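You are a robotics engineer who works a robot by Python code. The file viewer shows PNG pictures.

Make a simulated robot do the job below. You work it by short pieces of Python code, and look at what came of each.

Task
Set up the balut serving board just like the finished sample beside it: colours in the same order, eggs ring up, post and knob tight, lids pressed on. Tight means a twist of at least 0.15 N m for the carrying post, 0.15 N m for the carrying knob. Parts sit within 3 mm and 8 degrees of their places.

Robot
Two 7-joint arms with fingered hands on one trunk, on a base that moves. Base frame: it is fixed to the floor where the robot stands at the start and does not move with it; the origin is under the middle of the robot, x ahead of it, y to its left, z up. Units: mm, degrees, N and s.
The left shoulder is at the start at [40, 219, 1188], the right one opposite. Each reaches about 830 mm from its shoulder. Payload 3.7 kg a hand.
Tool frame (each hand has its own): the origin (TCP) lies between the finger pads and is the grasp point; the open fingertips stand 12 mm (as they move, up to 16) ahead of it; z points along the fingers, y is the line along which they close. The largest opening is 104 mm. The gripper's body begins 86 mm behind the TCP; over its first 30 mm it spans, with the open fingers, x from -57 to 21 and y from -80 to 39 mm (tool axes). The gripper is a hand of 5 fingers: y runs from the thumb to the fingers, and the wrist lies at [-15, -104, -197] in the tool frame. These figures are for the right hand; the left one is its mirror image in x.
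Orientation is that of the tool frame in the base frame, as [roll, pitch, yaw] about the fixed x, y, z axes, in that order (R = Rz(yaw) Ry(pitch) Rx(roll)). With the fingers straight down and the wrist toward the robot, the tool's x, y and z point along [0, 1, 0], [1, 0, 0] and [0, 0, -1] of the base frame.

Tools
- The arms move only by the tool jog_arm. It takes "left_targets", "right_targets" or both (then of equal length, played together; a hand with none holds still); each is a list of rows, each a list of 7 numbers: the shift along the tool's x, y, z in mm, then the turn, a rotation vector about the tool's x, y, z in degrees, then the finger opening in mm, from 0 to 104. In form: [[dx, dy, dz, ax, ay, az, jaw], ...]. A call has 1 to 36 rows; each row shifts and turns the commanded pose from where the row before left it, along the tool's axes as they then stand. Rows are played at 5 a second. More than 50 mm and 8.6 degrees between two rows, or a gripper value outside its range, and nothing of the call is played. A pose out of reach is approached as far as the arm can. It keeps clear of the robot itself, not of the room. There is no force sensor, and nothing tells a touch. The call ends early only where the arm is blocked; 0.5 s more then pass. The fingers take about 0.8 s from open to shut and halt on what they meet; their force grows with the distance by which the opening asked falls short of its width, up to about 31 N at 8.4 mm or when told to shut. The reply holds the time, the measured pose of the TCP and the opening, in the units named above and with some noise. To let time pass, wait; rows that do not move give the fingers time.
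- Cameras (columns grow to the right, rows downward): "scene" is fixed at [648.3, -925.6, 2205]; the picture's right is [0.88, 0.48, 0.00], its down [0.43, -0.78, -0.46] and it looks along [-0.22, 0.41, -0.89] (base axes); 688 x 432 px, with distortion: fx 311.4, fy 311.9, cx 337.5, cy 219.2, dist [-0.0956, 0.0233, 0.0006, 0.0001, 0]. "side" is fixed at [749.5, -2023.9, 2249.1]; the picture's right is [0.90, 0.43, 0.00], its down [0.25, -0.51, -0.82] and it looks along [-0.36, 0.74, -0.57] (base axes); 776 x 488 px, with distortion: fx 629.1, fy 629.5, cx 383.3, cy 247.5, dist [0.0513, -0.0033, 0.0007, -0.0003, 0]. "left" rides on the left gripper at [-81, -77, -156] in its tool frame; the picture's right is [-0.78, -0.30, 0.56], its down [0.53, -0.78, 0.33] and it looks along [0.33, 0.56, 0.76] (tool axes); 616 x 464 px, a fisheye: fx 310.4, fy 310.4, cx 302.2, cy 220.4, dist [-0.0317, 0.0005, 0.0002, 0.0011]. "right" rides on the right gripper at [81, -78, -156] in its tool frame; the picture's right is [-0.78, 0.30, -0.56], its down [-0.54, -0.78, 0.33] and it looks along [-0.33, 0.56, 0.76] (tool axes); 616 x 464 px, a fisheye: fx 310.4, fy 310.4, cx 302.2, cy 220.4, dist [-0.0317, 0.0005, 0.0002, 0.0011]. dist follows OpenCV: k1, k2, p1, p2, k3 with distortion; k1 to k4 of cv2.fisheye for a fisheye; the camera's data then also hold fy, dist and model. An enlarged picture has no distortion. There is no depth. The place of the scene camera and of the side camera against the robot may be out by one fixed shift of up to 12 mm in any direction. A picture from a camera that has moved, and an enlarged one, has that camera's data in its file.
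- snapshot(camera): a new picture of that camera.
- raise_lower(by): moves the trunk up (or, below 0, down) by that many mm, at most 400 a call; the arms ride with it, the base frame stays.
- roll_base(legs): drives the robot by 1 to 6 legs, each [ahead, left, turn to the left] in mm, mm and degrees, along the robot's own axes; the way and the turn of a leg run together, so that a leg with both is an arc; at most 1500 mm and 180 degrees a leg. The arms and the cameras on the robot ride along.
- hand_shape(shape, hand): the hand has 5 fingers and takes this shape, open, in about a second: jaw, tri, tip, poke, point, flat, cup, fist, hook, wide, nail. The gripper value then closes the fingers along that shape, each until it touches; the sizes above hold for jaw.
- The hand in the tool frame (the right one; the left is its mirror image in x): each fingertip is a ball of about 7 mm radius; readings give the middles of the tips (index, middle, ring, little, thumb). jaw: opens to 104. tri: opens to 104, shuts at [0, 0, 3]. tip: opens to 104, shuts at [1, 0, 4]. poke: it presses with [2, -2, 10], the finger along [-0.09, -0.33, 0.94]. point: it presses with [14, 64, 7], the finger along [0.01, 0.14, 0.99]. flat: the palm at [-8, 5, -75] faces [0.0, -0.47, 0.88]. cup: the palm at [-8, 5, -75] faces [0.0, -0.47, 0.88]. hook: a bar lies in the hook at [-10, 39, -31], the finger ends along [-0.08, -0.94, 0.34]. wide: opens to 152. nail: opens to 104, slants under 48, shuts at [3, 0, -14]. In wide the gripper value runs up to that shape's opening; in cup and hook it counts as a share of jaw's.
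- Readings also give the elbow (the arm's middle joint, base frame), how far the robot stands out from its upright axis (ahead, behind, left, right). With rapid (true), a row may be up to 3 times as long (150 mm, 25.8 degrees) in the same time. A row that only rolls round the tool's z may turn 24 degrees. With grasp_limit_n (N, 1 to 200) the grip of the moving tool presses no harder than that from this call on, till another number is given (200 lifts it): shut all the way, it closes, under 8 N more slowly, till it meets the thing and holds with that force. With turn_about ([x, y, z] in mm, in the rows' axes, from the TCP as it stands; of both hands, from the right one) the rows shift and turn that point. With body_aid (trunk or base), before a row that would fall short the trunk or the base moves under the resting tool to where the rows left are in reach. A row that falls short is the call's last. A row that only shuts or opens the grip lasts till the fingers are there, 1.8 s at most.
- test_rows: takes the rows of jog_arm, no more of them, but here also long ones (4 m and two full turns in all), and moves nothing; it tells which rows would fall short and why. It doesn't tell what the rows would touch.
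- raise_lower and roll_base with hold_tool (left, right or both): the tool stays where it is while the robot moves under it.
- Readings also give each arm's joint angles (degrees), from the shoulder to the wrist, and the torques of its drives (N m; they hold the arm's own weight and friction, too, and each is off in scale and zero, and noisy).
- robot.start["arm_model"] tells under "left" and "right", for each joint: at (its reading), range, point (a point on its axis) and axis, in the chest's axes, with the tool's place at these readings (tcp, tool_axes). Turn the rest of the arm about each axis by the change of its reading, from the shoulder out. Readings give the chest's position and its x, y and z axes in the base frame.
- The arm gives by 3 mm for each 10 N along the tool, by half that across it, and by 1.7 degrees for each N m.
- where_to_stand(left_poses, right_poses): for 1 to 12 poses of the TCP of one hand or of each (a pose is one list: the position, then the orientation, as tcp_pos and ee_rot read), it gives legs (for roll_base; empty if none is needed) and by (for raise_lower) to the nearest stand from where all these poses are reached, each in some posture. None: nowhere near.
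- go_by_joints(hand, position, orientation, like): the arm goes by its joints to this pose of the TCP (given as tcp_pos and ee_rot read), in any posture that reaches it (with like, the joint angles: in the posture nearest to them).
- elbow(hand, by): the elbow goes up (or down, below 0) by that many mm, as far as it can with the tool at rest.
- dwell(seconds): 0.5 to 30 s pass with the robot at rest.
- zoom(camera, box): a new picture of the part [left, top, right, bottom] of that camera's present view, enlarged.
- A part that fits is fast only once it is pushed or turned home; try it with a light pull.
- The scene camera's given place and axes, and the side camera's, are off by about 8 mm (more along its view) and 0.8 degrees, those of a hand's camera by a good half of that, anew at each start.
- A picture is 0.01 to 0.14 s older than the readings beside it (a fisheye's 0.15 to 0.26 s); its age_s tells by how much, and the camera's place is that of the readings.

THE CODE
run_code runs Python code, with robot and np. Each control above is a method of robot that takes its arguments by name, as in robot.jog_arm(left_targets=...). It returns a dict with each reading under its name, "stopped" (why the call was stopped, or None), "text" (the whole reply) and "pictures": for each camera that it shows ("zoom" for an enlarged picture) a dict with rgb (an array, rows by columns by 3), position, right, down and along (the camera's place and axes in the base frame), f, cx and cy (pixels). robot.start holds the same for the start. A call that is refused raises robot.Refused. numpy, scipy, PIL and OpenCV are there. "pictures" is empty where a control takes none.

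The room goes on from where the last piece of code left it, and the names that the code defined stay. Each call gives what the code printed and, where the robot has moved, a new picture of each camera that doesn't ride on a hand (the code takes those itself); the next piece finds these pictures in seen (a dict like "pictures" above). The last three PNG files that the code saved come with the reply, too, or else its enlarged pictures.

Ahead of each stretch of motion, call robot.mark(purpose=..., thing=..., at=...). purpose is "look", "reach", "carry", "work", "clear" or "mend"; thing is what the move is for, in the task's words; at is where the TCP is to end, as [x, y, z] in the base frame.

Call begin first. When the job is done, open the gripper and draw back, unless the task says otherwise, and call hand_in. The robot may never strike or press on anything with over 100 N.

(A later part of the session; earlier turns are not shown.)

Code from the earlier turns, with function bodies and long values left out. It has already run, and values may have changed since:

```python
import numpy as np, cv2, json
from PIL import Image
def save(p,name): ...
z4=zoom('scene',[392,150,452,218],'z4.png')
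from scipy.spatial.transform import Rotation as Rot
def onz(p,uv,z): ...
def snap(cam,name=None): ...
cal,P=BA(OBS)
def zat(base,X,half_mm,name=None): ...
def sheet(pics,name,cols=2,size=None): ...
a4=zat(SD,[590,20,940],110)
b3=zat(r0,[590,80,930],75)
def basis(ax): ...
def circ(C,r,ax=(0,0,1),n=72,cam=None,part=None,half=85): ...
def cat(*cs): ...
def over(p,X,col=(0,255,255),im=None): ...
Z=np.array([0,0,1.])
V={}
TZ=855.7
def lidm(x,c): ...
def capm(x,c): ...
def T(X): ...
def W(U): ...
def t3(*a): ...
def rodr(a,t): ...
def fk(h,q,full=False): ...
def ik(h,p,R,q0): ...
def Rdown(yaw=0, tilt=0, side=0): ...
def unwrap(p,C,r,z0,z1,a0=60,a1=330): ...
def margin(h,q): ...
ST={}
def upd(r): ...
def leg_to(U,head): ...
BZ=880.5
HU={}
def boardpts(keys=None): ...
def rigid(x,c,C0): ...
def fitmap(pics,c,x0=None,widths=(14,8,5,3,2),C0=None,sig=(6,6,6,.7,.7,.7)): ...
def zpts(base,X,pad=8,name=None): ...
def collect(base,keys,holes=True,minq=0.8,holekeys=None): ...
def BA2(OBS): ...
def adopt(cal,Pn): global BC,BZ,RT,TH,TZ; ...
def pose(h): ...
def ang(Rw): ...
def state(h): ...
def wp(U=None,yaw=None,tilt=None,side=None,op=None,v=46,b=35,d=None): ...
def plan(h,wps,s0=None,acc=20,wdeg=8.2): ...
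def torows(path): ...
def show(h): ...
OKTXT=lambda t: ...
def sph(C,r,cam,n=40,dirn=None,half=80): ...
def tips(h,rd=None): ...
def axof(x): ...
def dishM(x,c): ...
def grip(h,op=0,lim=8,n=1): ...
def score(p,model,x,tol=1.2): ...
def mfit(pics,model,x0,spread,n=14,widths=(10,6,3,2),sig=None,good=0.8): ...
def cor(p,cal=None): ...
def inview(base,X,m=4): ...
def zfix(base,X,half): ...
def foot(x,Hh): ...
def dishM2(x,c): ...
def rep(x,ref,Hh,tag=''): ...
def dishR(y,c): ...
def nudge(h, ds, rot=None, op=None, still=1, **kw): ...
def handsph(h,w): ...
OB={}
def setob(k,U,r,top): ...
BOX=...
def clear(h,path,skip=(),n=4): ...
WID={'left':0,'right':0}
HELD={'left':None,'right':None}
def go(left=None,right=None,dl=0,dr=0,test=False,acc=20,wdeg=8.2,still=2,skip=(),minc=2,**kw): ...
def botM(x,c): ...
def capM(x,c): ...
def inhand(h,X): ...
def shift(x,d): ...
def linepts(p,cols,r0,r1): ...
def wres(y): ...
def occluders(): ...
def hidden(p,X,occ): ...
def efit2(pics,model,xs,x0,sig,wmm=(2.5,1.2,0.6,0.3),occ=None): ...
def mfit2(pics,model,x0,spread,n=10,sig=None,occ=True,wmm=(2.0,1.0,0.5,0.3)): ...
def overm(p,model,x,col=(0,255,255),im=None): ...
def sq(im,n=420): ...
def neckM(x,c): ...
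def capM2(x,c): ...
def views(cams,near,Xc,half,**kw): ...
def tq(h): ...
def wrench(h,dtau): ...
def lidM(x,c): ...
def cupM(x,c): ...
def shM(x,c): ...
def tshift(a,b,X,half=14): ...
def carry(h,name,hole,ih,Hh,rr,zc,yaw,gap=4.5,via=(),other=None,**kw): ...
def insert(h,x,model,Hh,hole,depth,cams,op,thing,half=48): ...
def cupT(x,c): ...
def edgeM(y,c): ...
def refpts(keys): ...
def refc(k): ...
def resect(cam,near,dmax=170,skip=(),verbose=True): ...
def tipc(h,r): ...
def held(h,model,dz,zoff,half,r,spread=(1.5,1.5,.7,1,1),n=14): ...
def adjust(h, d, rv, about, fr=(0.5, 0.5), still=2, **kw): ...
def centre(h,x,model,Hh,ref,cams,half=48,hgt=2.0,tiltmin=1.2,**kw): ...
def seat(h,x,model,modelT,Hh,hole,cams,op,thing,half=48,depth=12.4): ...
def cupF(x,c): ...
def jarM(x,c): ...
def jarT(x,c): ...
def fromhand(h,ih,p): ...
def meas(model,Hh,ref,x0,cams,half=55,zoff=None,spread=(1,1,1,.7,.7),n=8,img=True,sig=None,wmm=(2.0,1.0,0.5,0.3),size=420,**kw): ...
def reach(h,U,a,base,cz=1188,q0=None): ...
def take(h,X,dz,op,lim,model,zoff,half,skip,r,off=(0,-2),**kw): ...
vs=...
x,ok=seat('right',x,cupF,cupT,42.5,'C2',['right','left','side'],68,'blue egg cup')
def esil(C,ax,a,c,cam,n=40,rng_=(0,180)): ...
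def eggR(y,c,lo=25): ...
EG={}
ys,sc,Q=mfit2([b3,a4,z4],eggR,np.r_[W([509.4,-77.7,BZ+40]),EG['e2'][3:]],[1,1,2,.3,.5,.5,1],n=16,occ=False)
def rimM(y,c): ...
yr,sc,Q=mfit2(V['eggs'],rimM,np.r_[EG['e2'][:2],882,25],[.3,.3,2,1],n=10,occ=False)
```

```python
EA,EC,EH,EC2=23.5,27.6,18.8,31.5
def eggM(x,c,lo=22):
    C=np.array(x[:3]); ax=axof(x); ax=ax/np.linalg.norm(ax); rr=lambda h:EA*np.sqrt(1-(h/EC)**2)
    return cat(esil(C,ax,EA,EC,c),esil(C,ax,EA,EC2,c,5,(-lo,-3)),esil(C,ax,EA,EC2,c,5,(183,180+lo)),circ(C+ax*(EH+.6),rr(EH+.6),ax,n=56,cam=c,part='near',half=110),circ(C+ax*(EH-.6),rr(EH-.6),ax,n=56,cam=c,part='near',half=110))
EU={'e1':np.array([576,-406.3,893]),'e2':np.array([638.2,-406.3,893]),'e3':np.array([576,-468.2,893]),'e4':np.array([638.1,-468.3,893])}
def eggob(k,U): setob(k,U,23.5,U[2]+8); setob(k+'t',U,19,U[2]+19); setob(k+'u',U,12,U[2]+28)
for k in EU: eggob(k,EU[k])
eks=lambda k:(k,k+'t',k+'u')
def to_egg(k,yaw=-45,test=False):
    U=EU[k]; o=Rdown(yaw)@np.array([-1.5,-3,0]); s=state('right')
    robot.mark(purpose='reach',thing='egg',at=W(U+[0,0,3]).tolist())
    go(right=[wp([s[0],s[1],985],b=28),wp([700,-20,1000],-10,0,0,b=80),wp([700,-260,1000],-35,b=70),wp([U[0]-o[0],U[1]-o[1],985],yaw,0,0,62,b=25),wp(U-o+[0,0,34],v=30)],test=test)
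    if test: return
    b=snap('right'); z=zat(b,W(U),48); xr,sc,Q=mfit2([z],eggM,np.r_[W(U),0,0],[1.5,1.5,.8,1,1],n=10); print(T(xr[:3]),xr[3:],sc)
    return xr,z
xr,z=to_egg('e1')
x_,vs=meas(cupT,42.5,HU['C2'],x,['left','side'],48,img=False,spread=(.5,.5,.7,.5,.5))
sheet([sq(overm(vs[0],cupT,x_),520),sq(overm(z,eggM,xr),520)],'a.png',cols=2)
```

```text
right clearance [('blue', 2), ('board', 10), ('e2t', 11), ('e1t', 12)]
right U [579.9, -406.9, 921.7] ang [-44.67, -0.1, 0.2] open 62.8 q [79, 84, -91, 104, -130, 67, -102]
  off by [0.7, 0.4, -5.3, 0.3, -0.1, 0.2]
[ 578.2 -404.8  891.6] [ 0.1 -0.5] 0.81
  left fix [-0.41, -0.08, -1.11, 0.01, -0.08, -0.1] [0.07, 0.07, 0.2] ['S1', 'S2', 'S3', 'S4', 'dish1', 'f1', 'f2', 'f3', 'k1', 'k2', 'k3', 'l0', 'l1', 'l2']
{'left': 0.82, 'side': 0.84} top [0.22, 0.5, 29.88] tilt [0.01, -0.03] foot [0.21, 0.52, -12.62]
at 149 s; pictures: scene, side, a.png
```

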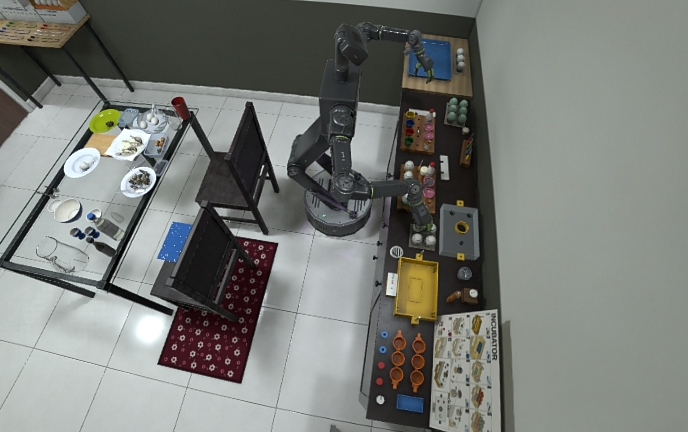

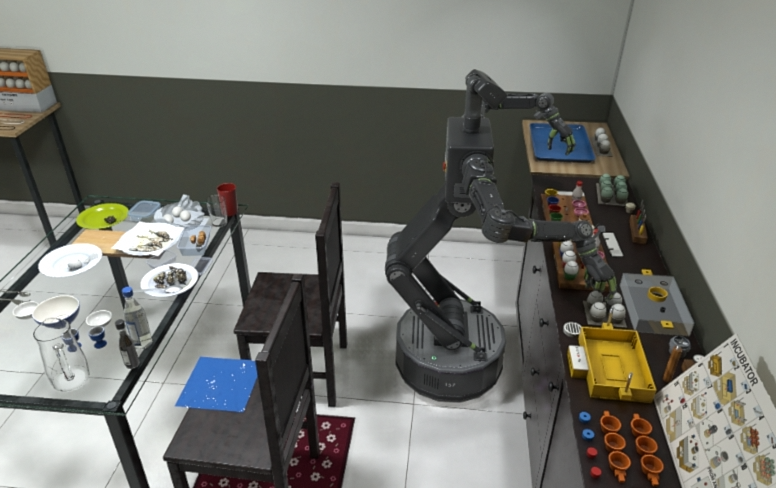

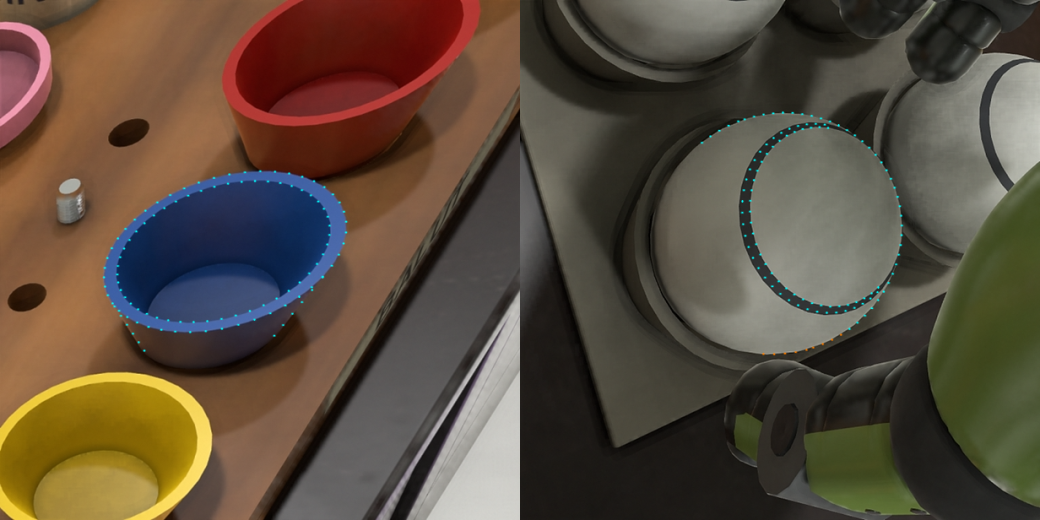

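```python
x,ih=take('right',xr,3.3,58,6,eggM,-5,45,eks('e1'),23.5,off=(-1.5,-3),spread=(1.5,1.5,.8,1.5,1.5))
```

```text
right clearance [('e2', 1), ('e2t', 4), ('e4', 7), ('e3', 8)]
Traceback (most recent call last):
  File "code83", line 2, in <module>
    x,ih=take('right',xr,3.3,58,6,eggM,-5,45,eks('e1'),23.5,off=(-1.5,-3),spread=(1.5,1.5,.8,1.5,1.5))
         ~~~~^^^^^^^^^^^^^^^^^^^^^^^^^^^^^^^^^^^^^^^^^^^^^^^^^^^^^^^^^^^^^^^^^^^^^^^^^^^^^^^^^^^^^^^^^
  File "code77", line 4, in take
    go(**{h:[wp(U+[0,0,dz]-o,op=op,v=18)]},still=0,skip=skip)
    ~~^^^^^^^^^^^^^^^^^^^^^^^^^^^^^^^^^^^^^^^^^^^^^^^^^^^^^^^
  File "code34", line 10, in go
    if c[0][1]<minc and not test: raise RuntimeError('too close')
                                  ^^^^^^^^^^^^^^^^^^^^^^^^^^^^^^^
RuntimeError: too close
at 149 s; pictures: none, as the robot has not moved
```

```python
def take_egg(k,xr):
    s=state('right'); o=Rdown(*s[3:6])@np.array([-1.5,-2,0]); d=T(xr[:3])-EU[k]-o
    for j in EU:
        if j in OB: eggob(j,EU[j]+d)
    x,ih=take('right',xr,3.3,58,6,eggM,-5,45,eks(k),23.5,off=(-1.5,-3),spread=(1.5,1.5,.8,1.5,1.5))
    for j in eks(k): OB.pop(j)
    return x,ih
x,ih=take_egg('e1',xr)
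```

```text
right clearance [('e3', 4), ('e2', 5), ('e2t', 7), ('e3t', 8)]
right U [582.9, -405.5, 895.9] ang [-44.67, -0.1, 0.2] open 57.0 q [76, 83, -92, 102, -133, 64, -99]
  off by [1.5, 0.4, 1.0, 0.0, 0.0, 0.0]
right U [582.5, -405.6, 896.2] ang [-44.67, -0.2, 0.2] open 39.8 q [76, 83, -92, 102, -133, 64, -99]
  tips [7.9, 24.0, 3.8] [-9.0, 27.1, 4.1] [-0.2, -28.6, 2.7]
in hand [-2.1 -5.1  4.1] tilt [ 1.1 -1.7] 0.78 tips [-5.4 -0.9 28.2]
at 151 s; pictures: scene, side, a.png
```

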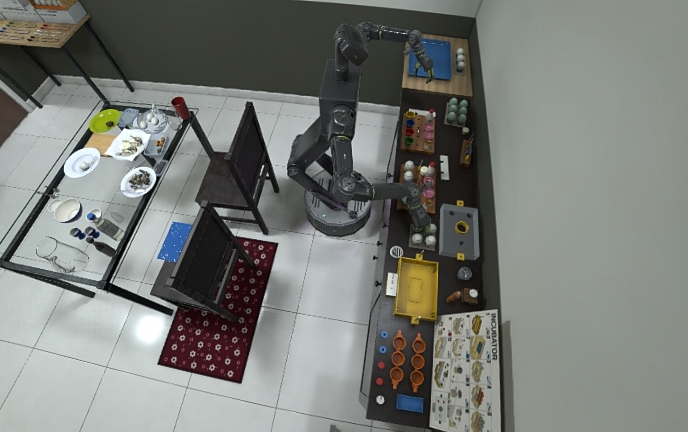

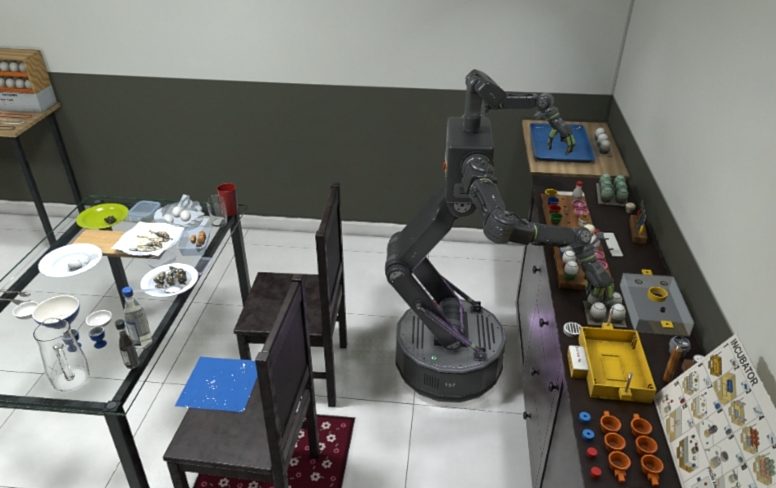

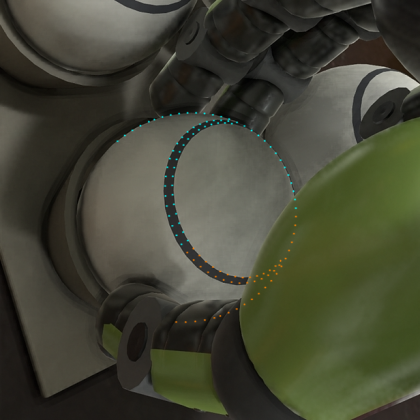

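```python
def carry_egg(cup,hole,ih,yaw,z0=None):
    WID['right']=46; HELD['right']=(20,36); ref=HU[hole]; s=state('right')
    tgt=ref+[0,0,41.5+7]-Rdown(yaw)@ih
    robot.mark(purpose='carry',thing='egg',at=W(tgt-[0,0,7]).tolist())
    go(right=[wp([s[0],s[1],995],v=32,b=30),wp([700,-260,1005],-30,b=70),wp([700,-20,1005],-8,b=80),wp([tgt[0],tgt[1],990],yaw,0,0,b=25),wp(tgt,v=22)],skip=(cup,),acc=16)
    x,vs=meas(eggM,0,ref,np.r_[W(ref+[0,0,48.5]),0,0],['right','left','side'],45,zoff=0,spread=(1.5,1.5,1.5,2.5,2.5),n=14,wmm=(3,1.5,.7,.3),size=480)
    return x
robot.mark(purpose='carry',thing='egg',at=W(HU['C1']+[0,0,45]).tolist())
WID['right']=46; go(right=[wp(d=[0,0,32],v=22)],still=1)
x,ih=held('right',eggM,4,-5,45,23.5,spread=(1,1,1,2,2),n=10)
assert ST['right_opening']>35 and abs(ih[2]-4)<3
x=carry_egg('yellow','C1',ih,15)
```

```text
right clearance [('e2', 5), ('e2t', 6), ('e3', 7), ('e3t', 9)]
right U [582.4, -405.8, 928.0] ang [-44.67, -0.2, 0.2] open 38.6 q [79, 84, -90, 104, -130, 68, -103]
in hand [-3.3 -3.9  2.7] tilt [ 1.  -2.2] 0.78 tips [-2.8 -2.  28.2]
right U [503.2, 304.7, 931.1] ang [14.73, 0.1, 0.3] open 37.1 q [82, -11, -94, 90, -135, 87, -88]
  off by [1.5, -0.4, 0.9, -0.3, 0.1, 0.3]
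  right fix [-0.19, -0.32, 0.29, 0.01, 0.02, -0.03] [0.14, 0.04, 0.41] ['dish1', 'f1', 'f2', 'f3', 'k2', 'k3', 'l0', 'l1', 'l2']
  left fix [-1.51, -1.49, -0.47, -0.0, -0.04, -0.13] [0.13, 0.15, 0.44] ['S1', 'S2', 'dish1', 'f2', 'f3', 'k2', 'k3', 'l0', 'l1', 'l2']
{'right': 0.64, 'left': 0.64, 'side': 0.08} top [3.74, -0.2, 49.05] tilt [0.3, -0.04] foot [3.74, -0.2, 49.05]
at 159 s; pictures: scene, side, a.png
```

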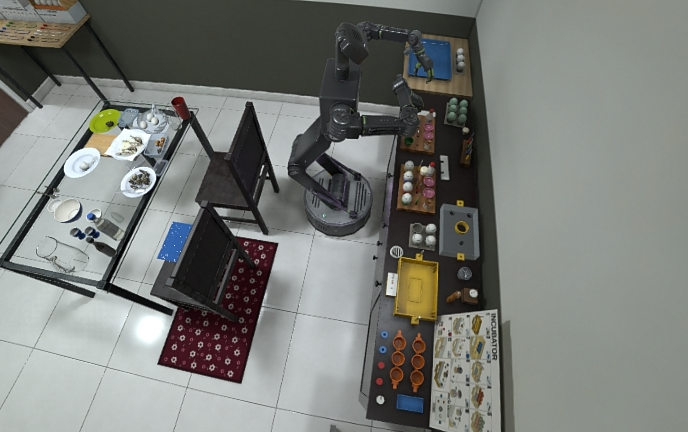

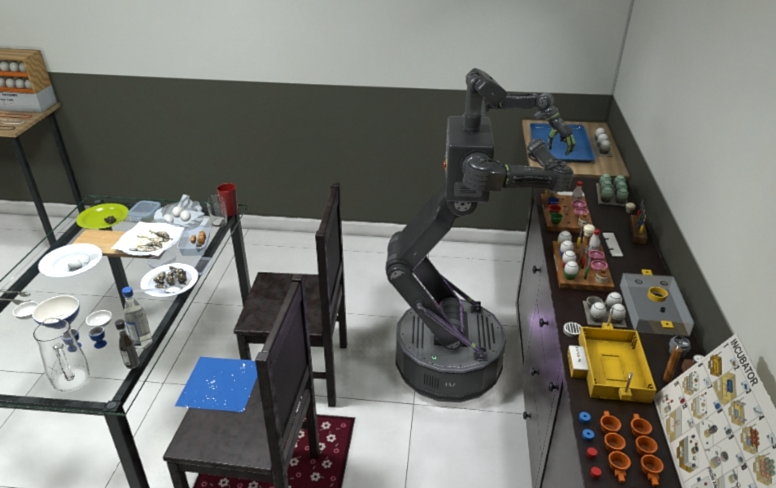

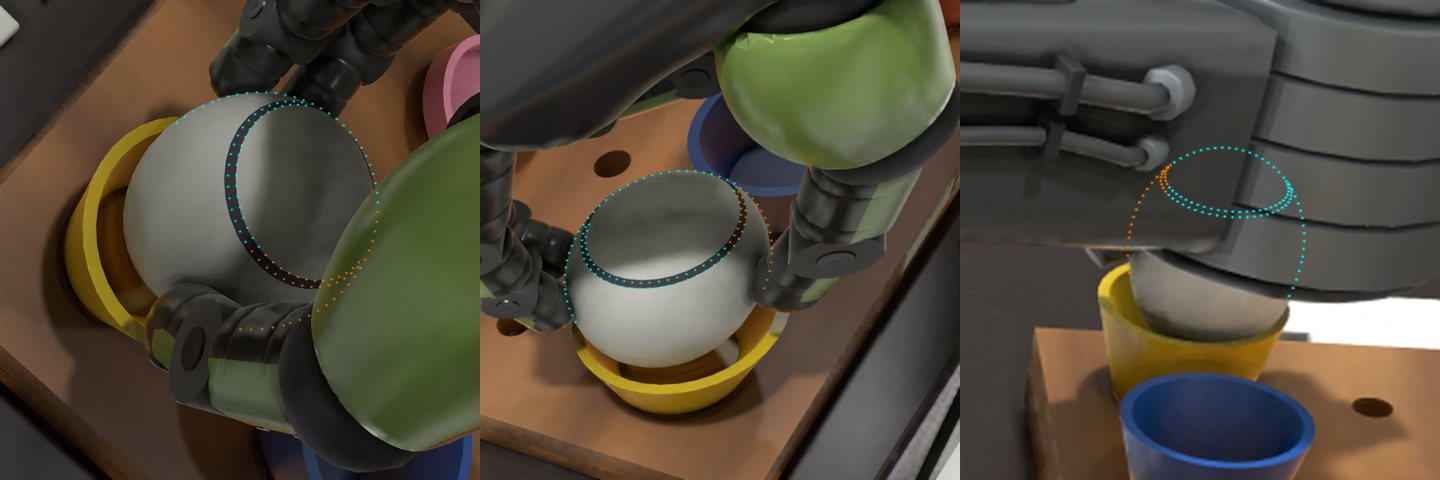

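```python
CUPC={'C1':[0.2,1.0],'C2':[0.2,0.5],'C3':[0.7,-0.7],'C4':[0.5,0.3]}
def set_egg(x,hole,cams=('right','left')):
    ref=HU[hole]; f=T(x[:3])-ref; d=np.r_[np.array(CUPC[hole])-f[:2],0]; H1=f[2]-41.4; t=T([x[3],x[4],0]); rv=np.array([t[1],-t[0],0])*(np.linalg.norm(t)>2)
    s=state('right'); R=Rdown(*s[3:6]); rows=[]
    for a,b_,c in((.6,.2,.5),(.4,.3,.5),(0,.3,0),(0,.2,0)):
        rows.append([*map(float,R.T@(d*a+[0,0,-H1*b_])),*map(float,R.T@rv*c),0.]); R=Rot.from_rotvec(np.radians(rv*c)).as_matrix()@R
    upd(robot.jog_arm(right_targets=rows+[[0,0,0,0,0,0,0.]])); show('right')
    robot.mark(purpose='clear',thing='egg',at=W(ref+[0,0,110]).tolist())
    grip('right',62,6,n=2); WID['right']=0; HELD['right']=None
    x,vs=meas(eggM,0,ref,np.r_[W(ref+[*CUPC[hole],41.5]),0,0],list(cams),45,zoff=0,spread=(.8,.8,.8,2.5,2.5),n=14,size=480); eggob('egg'+hole,ref+[0,0,41.5]); return x
x=set_egg(x,'C1')
```

```text
right U [499.6, 305.5, 923.4] ang [14.73, 0.1, 0.3] open 36.9 q [81, -12, -95, 90, -136, 87, -88]
right U [499.7, 305.6, 923.1] ang [14.73, 0.1, 0.3] open 63.4 q [81, -12, -95, 90, -136, 87, -88]
  tips [8.6, 37.9, 4.0] [-8.7, 37.5, 3.7] [-0.4, -39.0, 2.4]
  right fix [-1.45, 0.98, 0.33, 0.06, -0.01, 0.05] [0.18, 0.04, 0.46] ['S1', 'f1', 'f2', 'f3', 'l0', 'l1', 'l2']
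  left fix [-1.48, -1.51, -1.11, -0.0, -0.14, -0.1] [0.15, 0.16, 0.46] ['S2', 'dish1', 'f3', 'k2', 'k3', 'l0', 'l1', 'l2']
{'right': 0.74, 'left': 0.63} top [-0.19, 0.29, 41.11] tilt [0.13, -0.15] foot [-0.19, 0.29, 41.11]
at 161 s; pictures: scene, side, a.png
```

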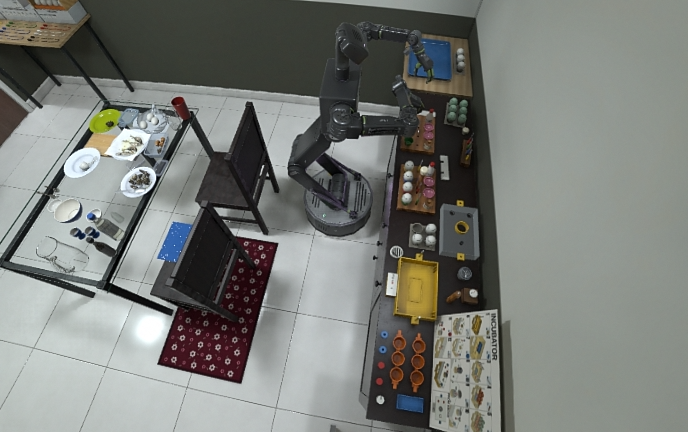

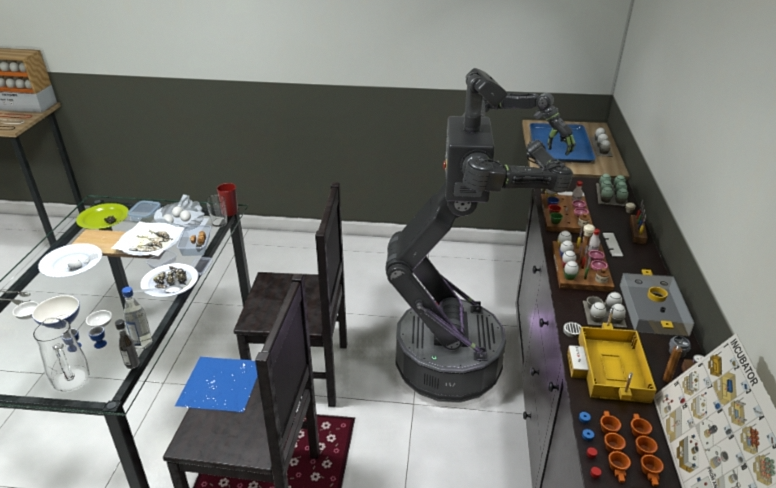

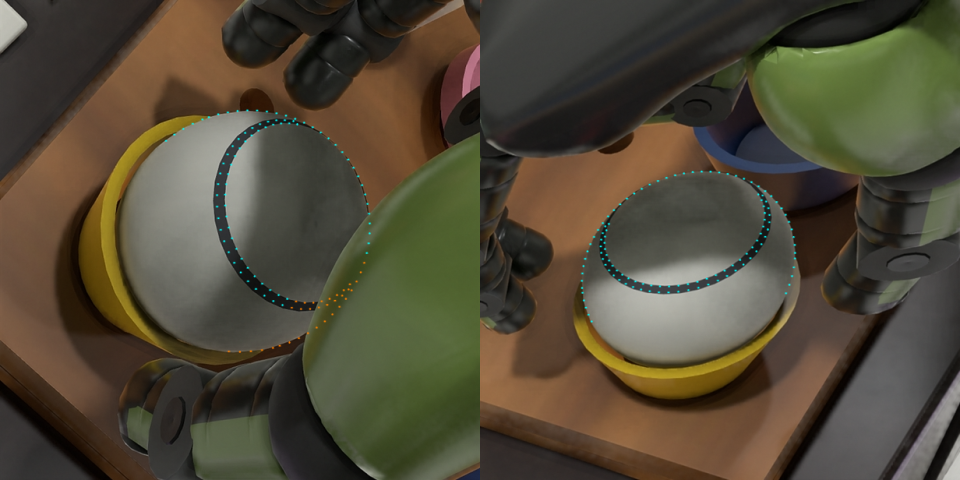

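```python
for j in ('e2','e3','e4'): eggob(j,EU[j])
def to_egg(k,yaw=-45,skip=()):
    U=EU[k]; o=Rdown(yaw)@np.array([-1.5,-3,0]); s=state('right')
    robot.mark(purpose='reach',thing='egg',at=W(U+[0,0,3]).tolist())
    go(right=[wp([s[0],s[1],995],b=25),wp([700,-20,1005],-10,0,0,b=80),wp([700,-260,1000],max(yaw,-35),b=70),wp([U[0]-o[0],U[1]-o[1],985],yaw,0,0,62,b=25),wp(U-o+[0,0,32],v=30)],skip=skip)
    b=snap('right'); z=zat(b,W(U),48); xr,sc,Q=mfit2([z],eggM,np.r_[W(U),0,0],[1.5,1.5,.8,1,1],n=10); print(T(xr[:3]),xr[3:],sc)
    assert sc>0.65
    return xr,z
xr,z=to_egg('e2',-30,skip=('yellow',))
x,ih=take_egg('e2',xr)
assert ST['right_opening']>35 and abs(ih[2]-3.5)<3
x=carry_egg('blue','C2',ih,5)
```

```text
right clearance [('eggC1', 5), ('eggC1t', 9), ('greylid', 11), ('e2t', 11)]
right U [643.1, -407.0, 928.8] ang [-29.77, -0.0, -0.1] open 63.4 q [76, 77, -85, 90, -124, 58, -124]
  off by [1.6, -0.5, 3.8, 0.2, -0.0, -0.1]
[ 640.5 -405.2  891.6] [ 0.2 -0.6] 0.83
right clearance [('greylid', -7), ('e4u', 14), ('e4', 14), ('e4t', 19)]
Traceback (most recent call last):
  File "code87", line 11, in <module>
    x,ih=take_egg('e2',xr)
         ~~~~~~~~^^^^^^^^^
  File "code84", line 6, in take_egg
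    x,ih=take('right',xr,3.3,58,6,eggM,-5,45,eks(k),23.5,off=(-1.5,-3),spread=(1.5,1.5,.8,1.5,1.5))
         ~~~~^^^^^^^^^^^^^^^^^^^^^^^^^^^^^^^^^^^^^^^^^^^^^^^^^^^^^^^^^^^^^^^^^^^^^^^^^^^^^^^^^^^^^^
  File "code77", line 4, in take
    go(**{h:[wp(U+[0,0,dz]-o,op=op,v=18)]},still=0,skip=skip)
    ~~^^^^^^^^^^^^^^^^^^^^^^^^^^^^^^^^^^^^^^^^^^^^^^^^^^^^^^^
  File "code34", line 10, in go
    if c[0][1]<minc and not test: raise RuntimeError('too close')
                                  ^^^^^^^^^^^^^^^^^^^^^^^^^^^^^^^
RuntimeError: too close
at 167 s; pictures: scene, side, 1041_zoom.png
```

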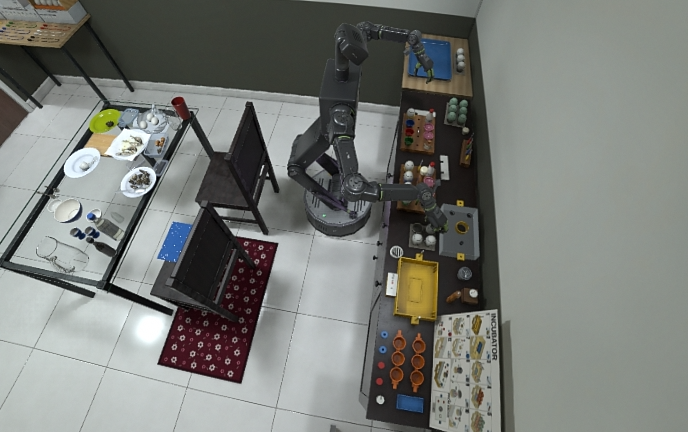

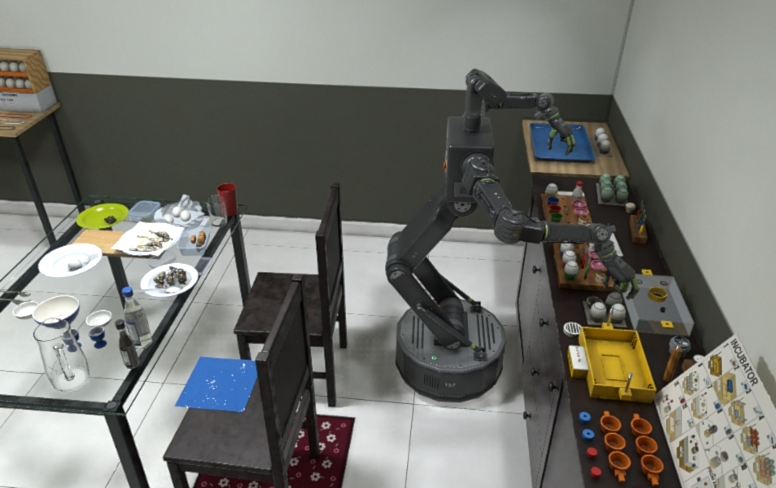

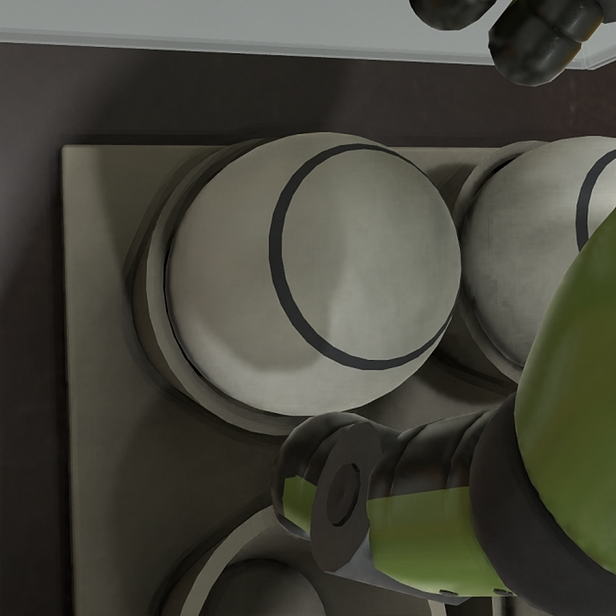

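```python
print([T(onz(cor(z),uv,891.6-38.8))-T(xr[:3]) for uv in((5,42),(575,68))],[T(onz(cor(V['eggs'][0]),uv,TZ)) for uv in((511,30),(504,425))])
BOX0=dict(BOX)
def take_egg(k,xr,yaw=None):
    s=state('right'); yaw=s[3] if yaw is None else yaw; R=Rdown(yaw); U=T(xr[:3]); d=U-EU[k]-R@np.array([-1.5,-2,0])
    for j in EU:
        if j in OB: eggob(j,EU[j]+d)
    b=BOX0['greylid']; BOX['greylid']=(b[0]+d[0],)+b[1:4]+(905+d[2],)
    tgt=U+[0,0,3.3]-R@np.array([-1.5,-3,0]); Wp=[wp(tgt,yaw,op=57,v=18)]
    if abs(yaw-s[3])>3: Wp=[wp(tgt+[0,0,20],yaw,op=58,b=8)]+Wp
    go(right=Wp,still=0,skip=eks(k)); grip('right',0,6,n=2)
    x,ih=held('right',eggM,3.3,-5,45,23.5,spread=(1.5,1.5,.8,1.5,1.5))
    for j in eks(k): OB.pop(j)
    for j in EU:
        if j in OB: eggob(j,EU[j]+d)
    return x,ih
for yw in(-40,-45,-50,-55):
    R=Rdown(yw); U=EU['e2']; eggob('e4',EU['e4']); BOX['greylid']=BOX0['greylid'][:4]+(905,); print(yw,clear('right',np.array([np.r_[U+[0,0,3.3]+R@[0,1,0],yw,0,0,57]]),eks('e2')))
save({'rgb':np.zeros((8,8,3))},'a.png')
```

```text
[array([ 51.2,  40.4, -38.8]), array([  51.7, -102.6,  -38.8])] [array([ 688.9, -323.2,  854.2]), array([ 689.5, -503.2,  854.2])]
-40 [('greylid', 2), ('e4', 8), ('e4t', 12), ('e4u', 17)]
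-45 [('greylid', 4), ('e4', 5), ('e4t', 8), ('e4u', 15)]
-50 [('e4', 2), ('e4t', 3), ('greylid', 6), ('e4u', 10)]
-55 [('e4t', -1), ('e4', 0), ('e4u', 6), ('greylid', 9)]
at 167 s; pictures: a.png
```

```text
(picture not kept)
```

```python
x,ih=take_egg('e2',xr,-45)
assert ST['right_opening']>35 and abs(ih[2]-3.5)<3
def go_(*a,**k): return go(*a,**k)
def carry_egg(cup,hole,ih,yaw):
    WID['right']=46; HELD['right']=(20,36); ref=HU[hole]; s=state('right')
    tgt=ref+[0,0,41.5+9]-Rdown(yaw)@ih
    robot.mark(purpose='carry',thing='egg',at=W(tgt-[0,0,9]).tolist())
    go(right=[wp([s[0],s[1],995],v=32,b=30),wp([700,-260,1005],-30,b=70),wp([700,-20,1005],-8,b=80),wp([tgt[0],tgt[1],995],yaw,0,0,b=25),wp(tgt,v=22)],skip=(cup,),acc=16)
    x,vs=meas(eggM,0,ref,np.r_[W(ref+[0,0,50.5]),0,0],['right','left','side'],45,zoff=0,spread=(1.5,1.5,1.5,2.5,2.5),n=14,wmm=(3,1.5,.7,.3),size=420)
    return x
x=carry_egg('blue','C2',ih,5)
```

```text
right clearance [('greylid', 4), ('e4', 5), ('e4t', 8), ('e4u', 15)]
right U [643.9, -406.0, 894.6] ang [-45.17, 0.1, 0.0] open 57.8 q [73, 72, -86, 88, -132, 64, -103]
right U [643.7, -405.8, 895.0] ang [-45.07, 0.3, 0.0] open 38.8 q [73, 72, -86, 88, -132, 64, -103]
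  tips [9.1, 24.6, 4.0] [-8.9, 26.3, 4.3] [0.8, -29.8, 3.5]
in hand [-2.7 -2.8  2.7] tilt [-0.5 -1.1] 0.79 tips [-2.4 -1.5 28.5]
right clearance [('e4', 5), ('greylid', 7), ('e4t', 8), ('e4u', 15)]
right U [500.3, 238.2, 932.0] ang [4.83, -0.1, -0.1] open 38.8 q [84, -3, -95, 102, -133, 95, -77]
  off by [-0.9, 0.1, -0.2, -0.2, -0.1, -0.1]
  right fix [-0.82, -1.31, -1.15, 0.23, -0.0, 0.03] [0.08, 0.07, 0.26] ['S1', 'S2', 'S3', 'dish1', 'f1', 'f2', 'f3', 'k2', 'l0', 'l1', 'l2']
  left fix [-1.67, -1.47, -0.61, -0.07, -0.05, -0.14] [0.08, 0.08, 0.21] ['S1', 'S2', 'S3', 'dish1', 'f1', 'f2', 'f3', 'k1', 'k2', 'k3', 'l0', 'l1', 'l2']
{'right': 0.78, 'left': 0.57, 'side': 0.2} top [-0.14, 0.55, 51.95] tilt [1.28, 1.34] foot [-0.14, 0.55, 51.95]
at 176 s; pictures: scene, side, a.png
```

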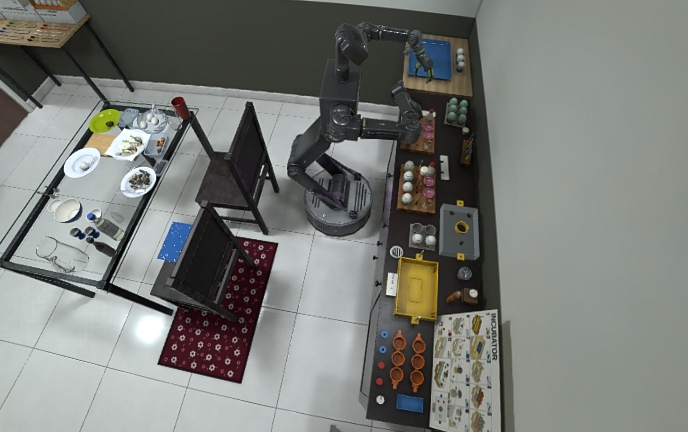

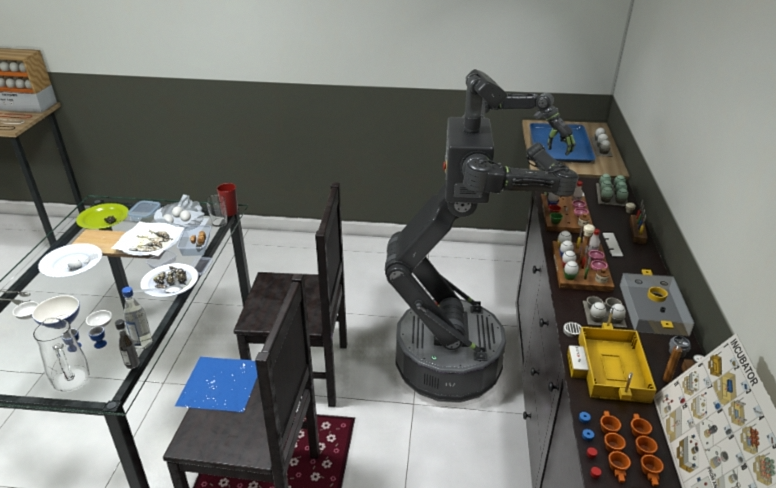

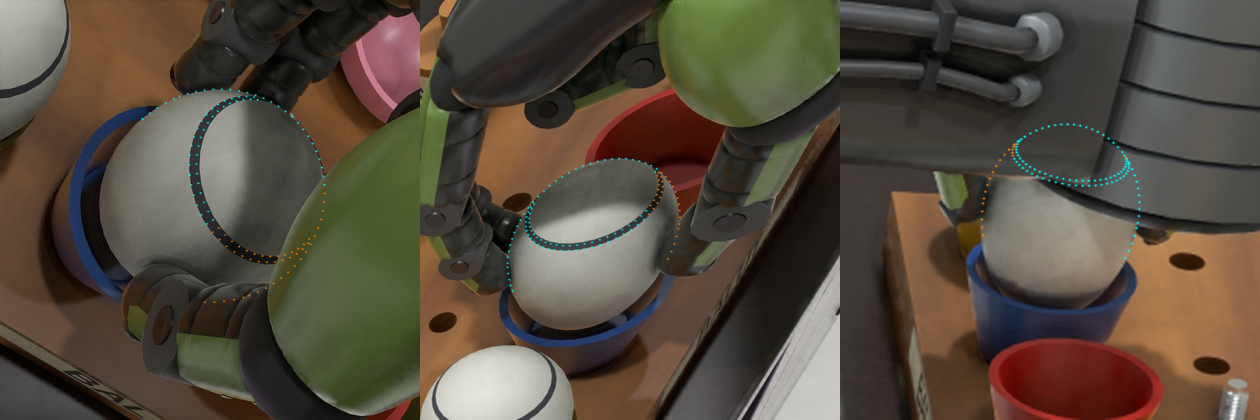

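```python
x=set_egg(x,'C2'); assert np.hypot(x[3],x[4])<5
for j in ('e3','e4'): eggob(j,EU[j])
BOX['greylid']=BOX0['greylid']
xr,z=to_egg('e4',-56,skip=('blue',))
x,ih=take_egg('e4',xr)
assert ST['right_opening']>35 and abs(ih[2]-3.5)<3
x=carry_egg('red','C3',ih,0)
```

```text
right U [501.0, 238.3, 922.6] ang [4.83, -0.1, -0.1] open 38.5 q [83, -3, -96, 101, -134, 94, -77]
right U [501.2, 238.0, 922.1] ang [4.73, -0.1, -0.1] open 62.1 q [83, -3, -96, 101, -134, 94, -77]
  tips [8.6, 38.1, 3.9] [-8.8, 37.9, 4.8] [0.1, -39.9, 3.3]
  right fix [-0.97, -0.26, -0.5, 0.2, -0.04, 0.05] [0.07, 0.06, 0.25] ['S2', 'dish1', 'f1', 'f2', 'f3', 'k2', 'l0', 'l1', 'l2']
  left fix [-1.73, -1.51, -0.68, -0.04, -0.07, -0.12] [0.09, 0.09, 0.22] ['S1', 'S2', 'S3', 'dish1', 'f2', 'f3', 'k1', 'k2', 'k3', 'l0', 'l1', 'l2']
{'right': 0.79, 'left': 0.64} top [-0.28, -0.94, 41.35] tilt [0.47, -0.39] foot [-0.28, -0.94, 41.35]
right clearance [('eggC2', 4), ('eggC2t', 8), ('e4t', 11), ('eggC2u', 15)]
right U [645.0, -469.2, 923.7] ang [-55.57, -0.3, 0.1] open 62.1 q [78, 72, -87, 78, -128, 68, -106]
  off by [4.0, 0.7, -1.3, 0.4, -0.3, 0.1]
[ 640.2 -465.6  890. ] [ 1.6 -3.9] 0.59
Traceback (most recent call last):
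  File "code90", line 5, in <module>
    xr,z=to_egg('e4',-56,skip=('blue',))
         ~~~~~~^^^^^^^^^^^^^^^^^^^^^^^^^
  File "code87", line 8, in to_egg
    assert sc>0.65
           ^^^^^^^
AssertionError
at 184 s; pictures: scene, side, a.png
```

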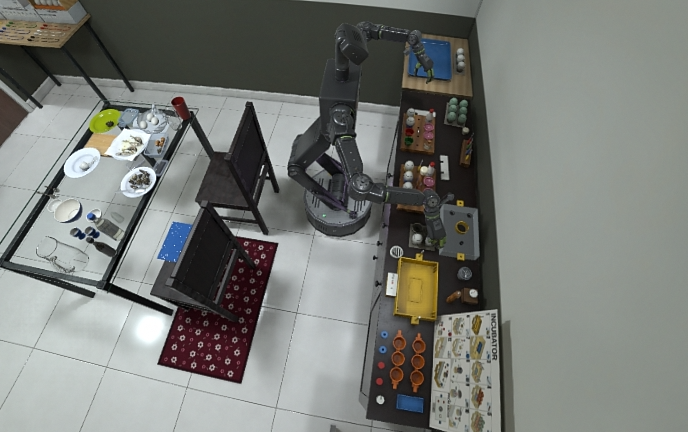

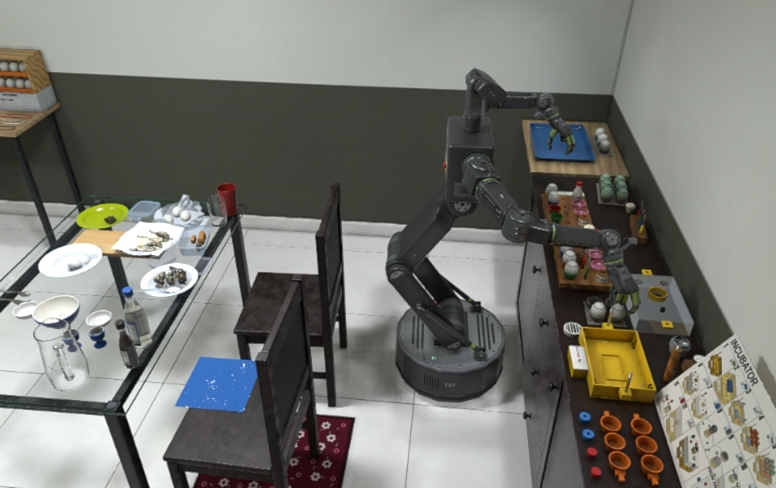

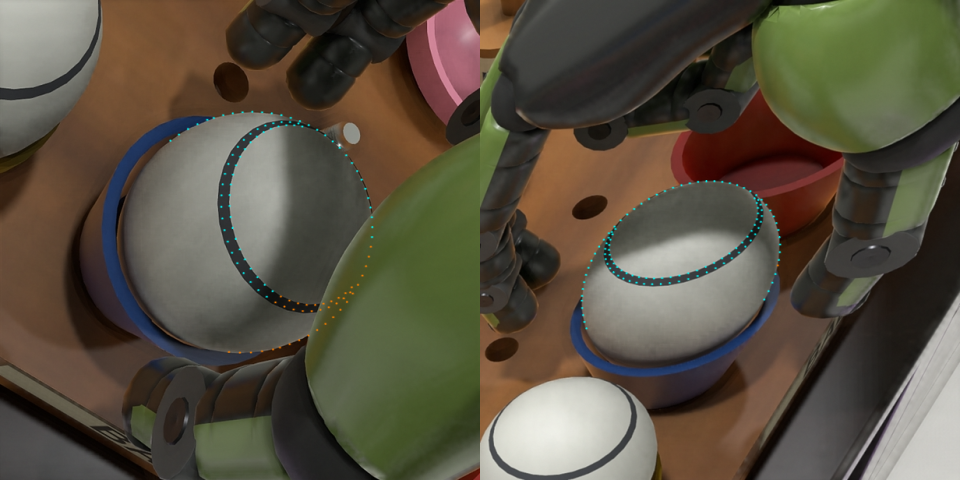

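```python
def fit_egg(U):
    b=snap('right'); z=zat(b,W(U),48); xr,sc,Q=mfit2([z],eggM,np.r_[W(U),0,0],[1.5,1.5,.8,.4,.4],n=24); print(T(xr[:3]),xr[3:],sc); return xr,z,sc
xr,z,sc=fit_egg(EU['e4']+[2,1,-1.4]); sheet([sq(overm(z,eggM,xr),520)],'a.png',cols=1)
```

```text
[ 640.2 -465.3  890.7] [-0.  -0.6] 0.82
at 184 s; pictures: a.png
```

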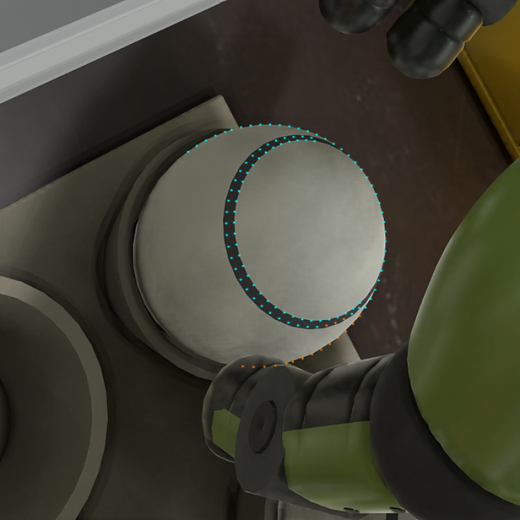

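```python
x,ih=take_egg('e4',xr)
assert ST['right_opening']>35 and abs(ih[2]-3.5)<3
x=carry_egg('red','C3',ih,0)
```

```text
right U [643.1, -466.2, 894.1] ang [-55.57, -0.3, 0.1] open 56.8 q [74, 72, -88, 78, -129, 64, -103]
  off by [-0.1, 0.8, 0.1, 0.0, 0.0, 0.0]
right U [643.0, -466.1, 894.4] ang [-55.57, -0.3, 0.1] open 39.5 q [74, 72, -88, 78, -129, 64, -103]
  tips [9.1, 24.7, 4.3] [-8.7, 28.3, 4.2] [0.0, -29.4, 3.5]
in hand [-4.1 -2.7  1.6] tilt [-0.3  0.2] 0.78 tips [-5.3 -0.7 29.2]
right U [504.5, 172.5, 927.7] ang [-0.07, -0.0, -0.3] open 38.9 q [85, 6, -98, 112, -132, 96, -71]
  off by [3.1, -0.9, -3.4, -0.1, -0.0, -0.3]
{'right': 0.52, 'left': 0.45, 'side': 0.24} top [1.71, 1.62, 50.32] tilt [1.88, 1.78] foot [1.71, 1.62, 50.32]
at 193 s; pictures: scene, side, a.png
```

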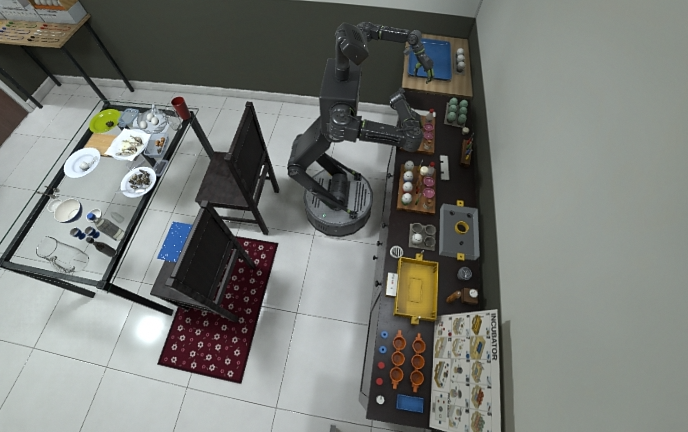

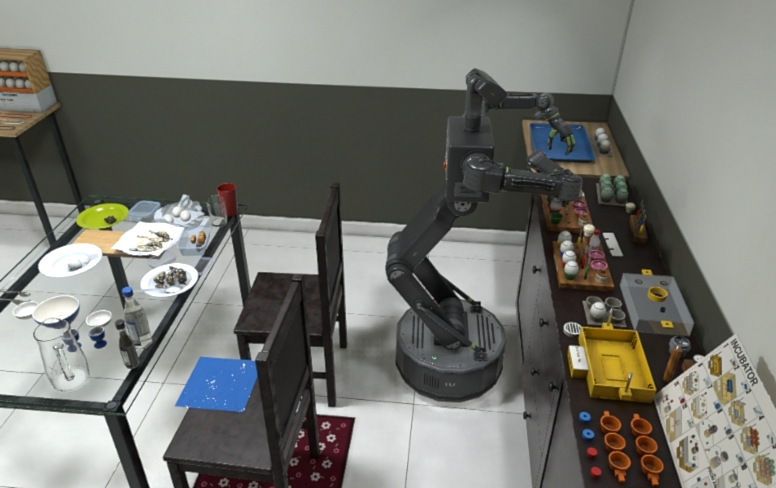

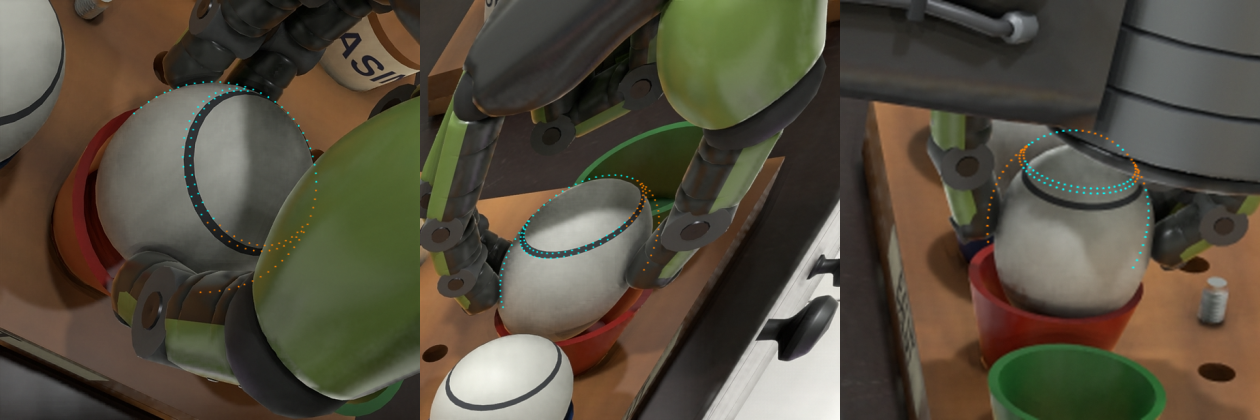

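```python
x,vs=meas(eggM,0,HU['C3'],np.r_[W(HU['C3']+[3,0,47]),0,0],['right','left','side'],45,zoff=0,spread=(1.2,1.2,1.2,1.5,1.5),n=24,size=420)
```

```text
{'right': 0.77, 'left': 0.51, 'side': 0.58} top [3.97, -0.18, 46.83] tilt [-1.38, -1.08] foot [3.97, -0.18, 46.83]
at 193 s; pictures: a.png
```

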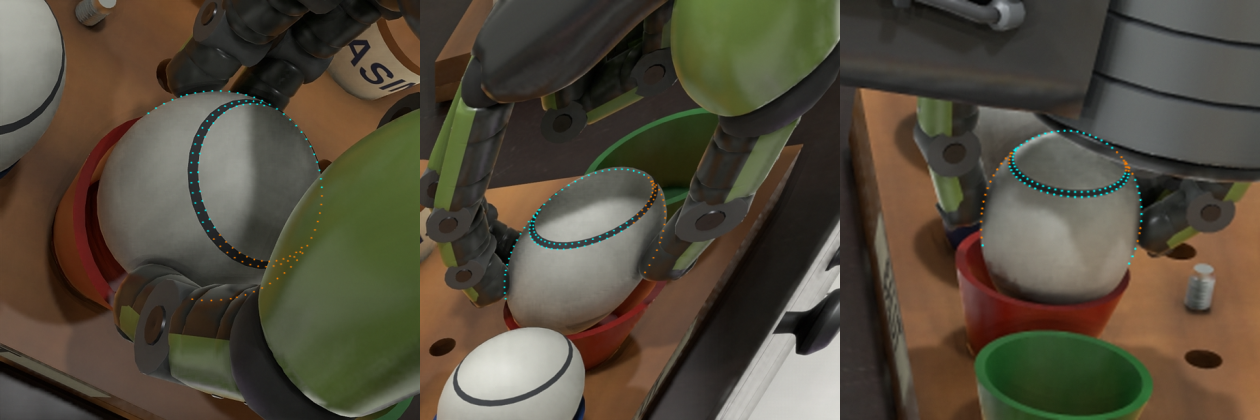

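```python
x=set_egg(x,'C3',('right','left','side')); assert np.hypot(x[3],x[4])<5
eggob('e3',EU['e3']); BOX['greylid']=BOX0['greylid']
def to_egg(k,yaw=-45,skip=()):
    U=EU[k]; o=Rdown(yaw)@np.array([-1.5,-3,0]); s=state('right')
    robot.mark(purpose='reach',thing='egg',at=W(U+[0,0,3]).tolist())
    go(right=[wp([s[0],s[1],995],b=25),wp([700,-20,1005],-10,0,0,b=80),wp([700,-260,1000],max(yaw,-35),b=70),wp([U[0]-o[0],U[1]-o[1],985],yaw,0,0,62,b=25),wp(U-o+[0,0,32],v=30)],skip=skip)
    return fit_egg(U+[2,1.5,-1.5])
im0=np.asarray(Image.open('a.png'))
xr,z,sc=to_egg('e3',-40,skip=('red',))
sheet([im0[:,:480],im0[:,960:1440],sq(overm(z,eggM,xr),480)],'a.png',cols=3)
```

```text
right U [500.3, 173.6, 922.1] ang [-0.07, -0.0, -0.3] open 38.9 q [85, 6, -99, 112, -133, 96, -70]
right U [498.9, 174.0, 923.1] ang [-0.07, -0.0, -0.3] open 62.1 q [85, 6, -99, 112, -133, 96, -70]
  tips [8.2, 37.9, 3.7] [-8.9, 37.3, 3.6] [0.4, -39.5, 3.1]
{'right': 0.78, 'left': 0.65, 'side': 0.63} top [0.38, 0.03, 41.3] tilt [0.26, -1.74] foot [0.38, 0.03, 41.3]
right clearance [('eggC3', 7), ('e3t', 11), ('eggC3t', 11), ('eggC3u', 14)]
right U [578.4, -468.9, 922.6] ang [-39.97, 0.0, 0.2] open 62.1 q [80, 88, -93, 94, -124, 56, -117]
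  off by [-0.8, 0.1, -2.4, 0.0, 0.0, 0.2]
[ 577.6 -465.1  892. ] [ 0.1 -0.6] 0.82
at 201 s; pictures: scene, side, a.png
```

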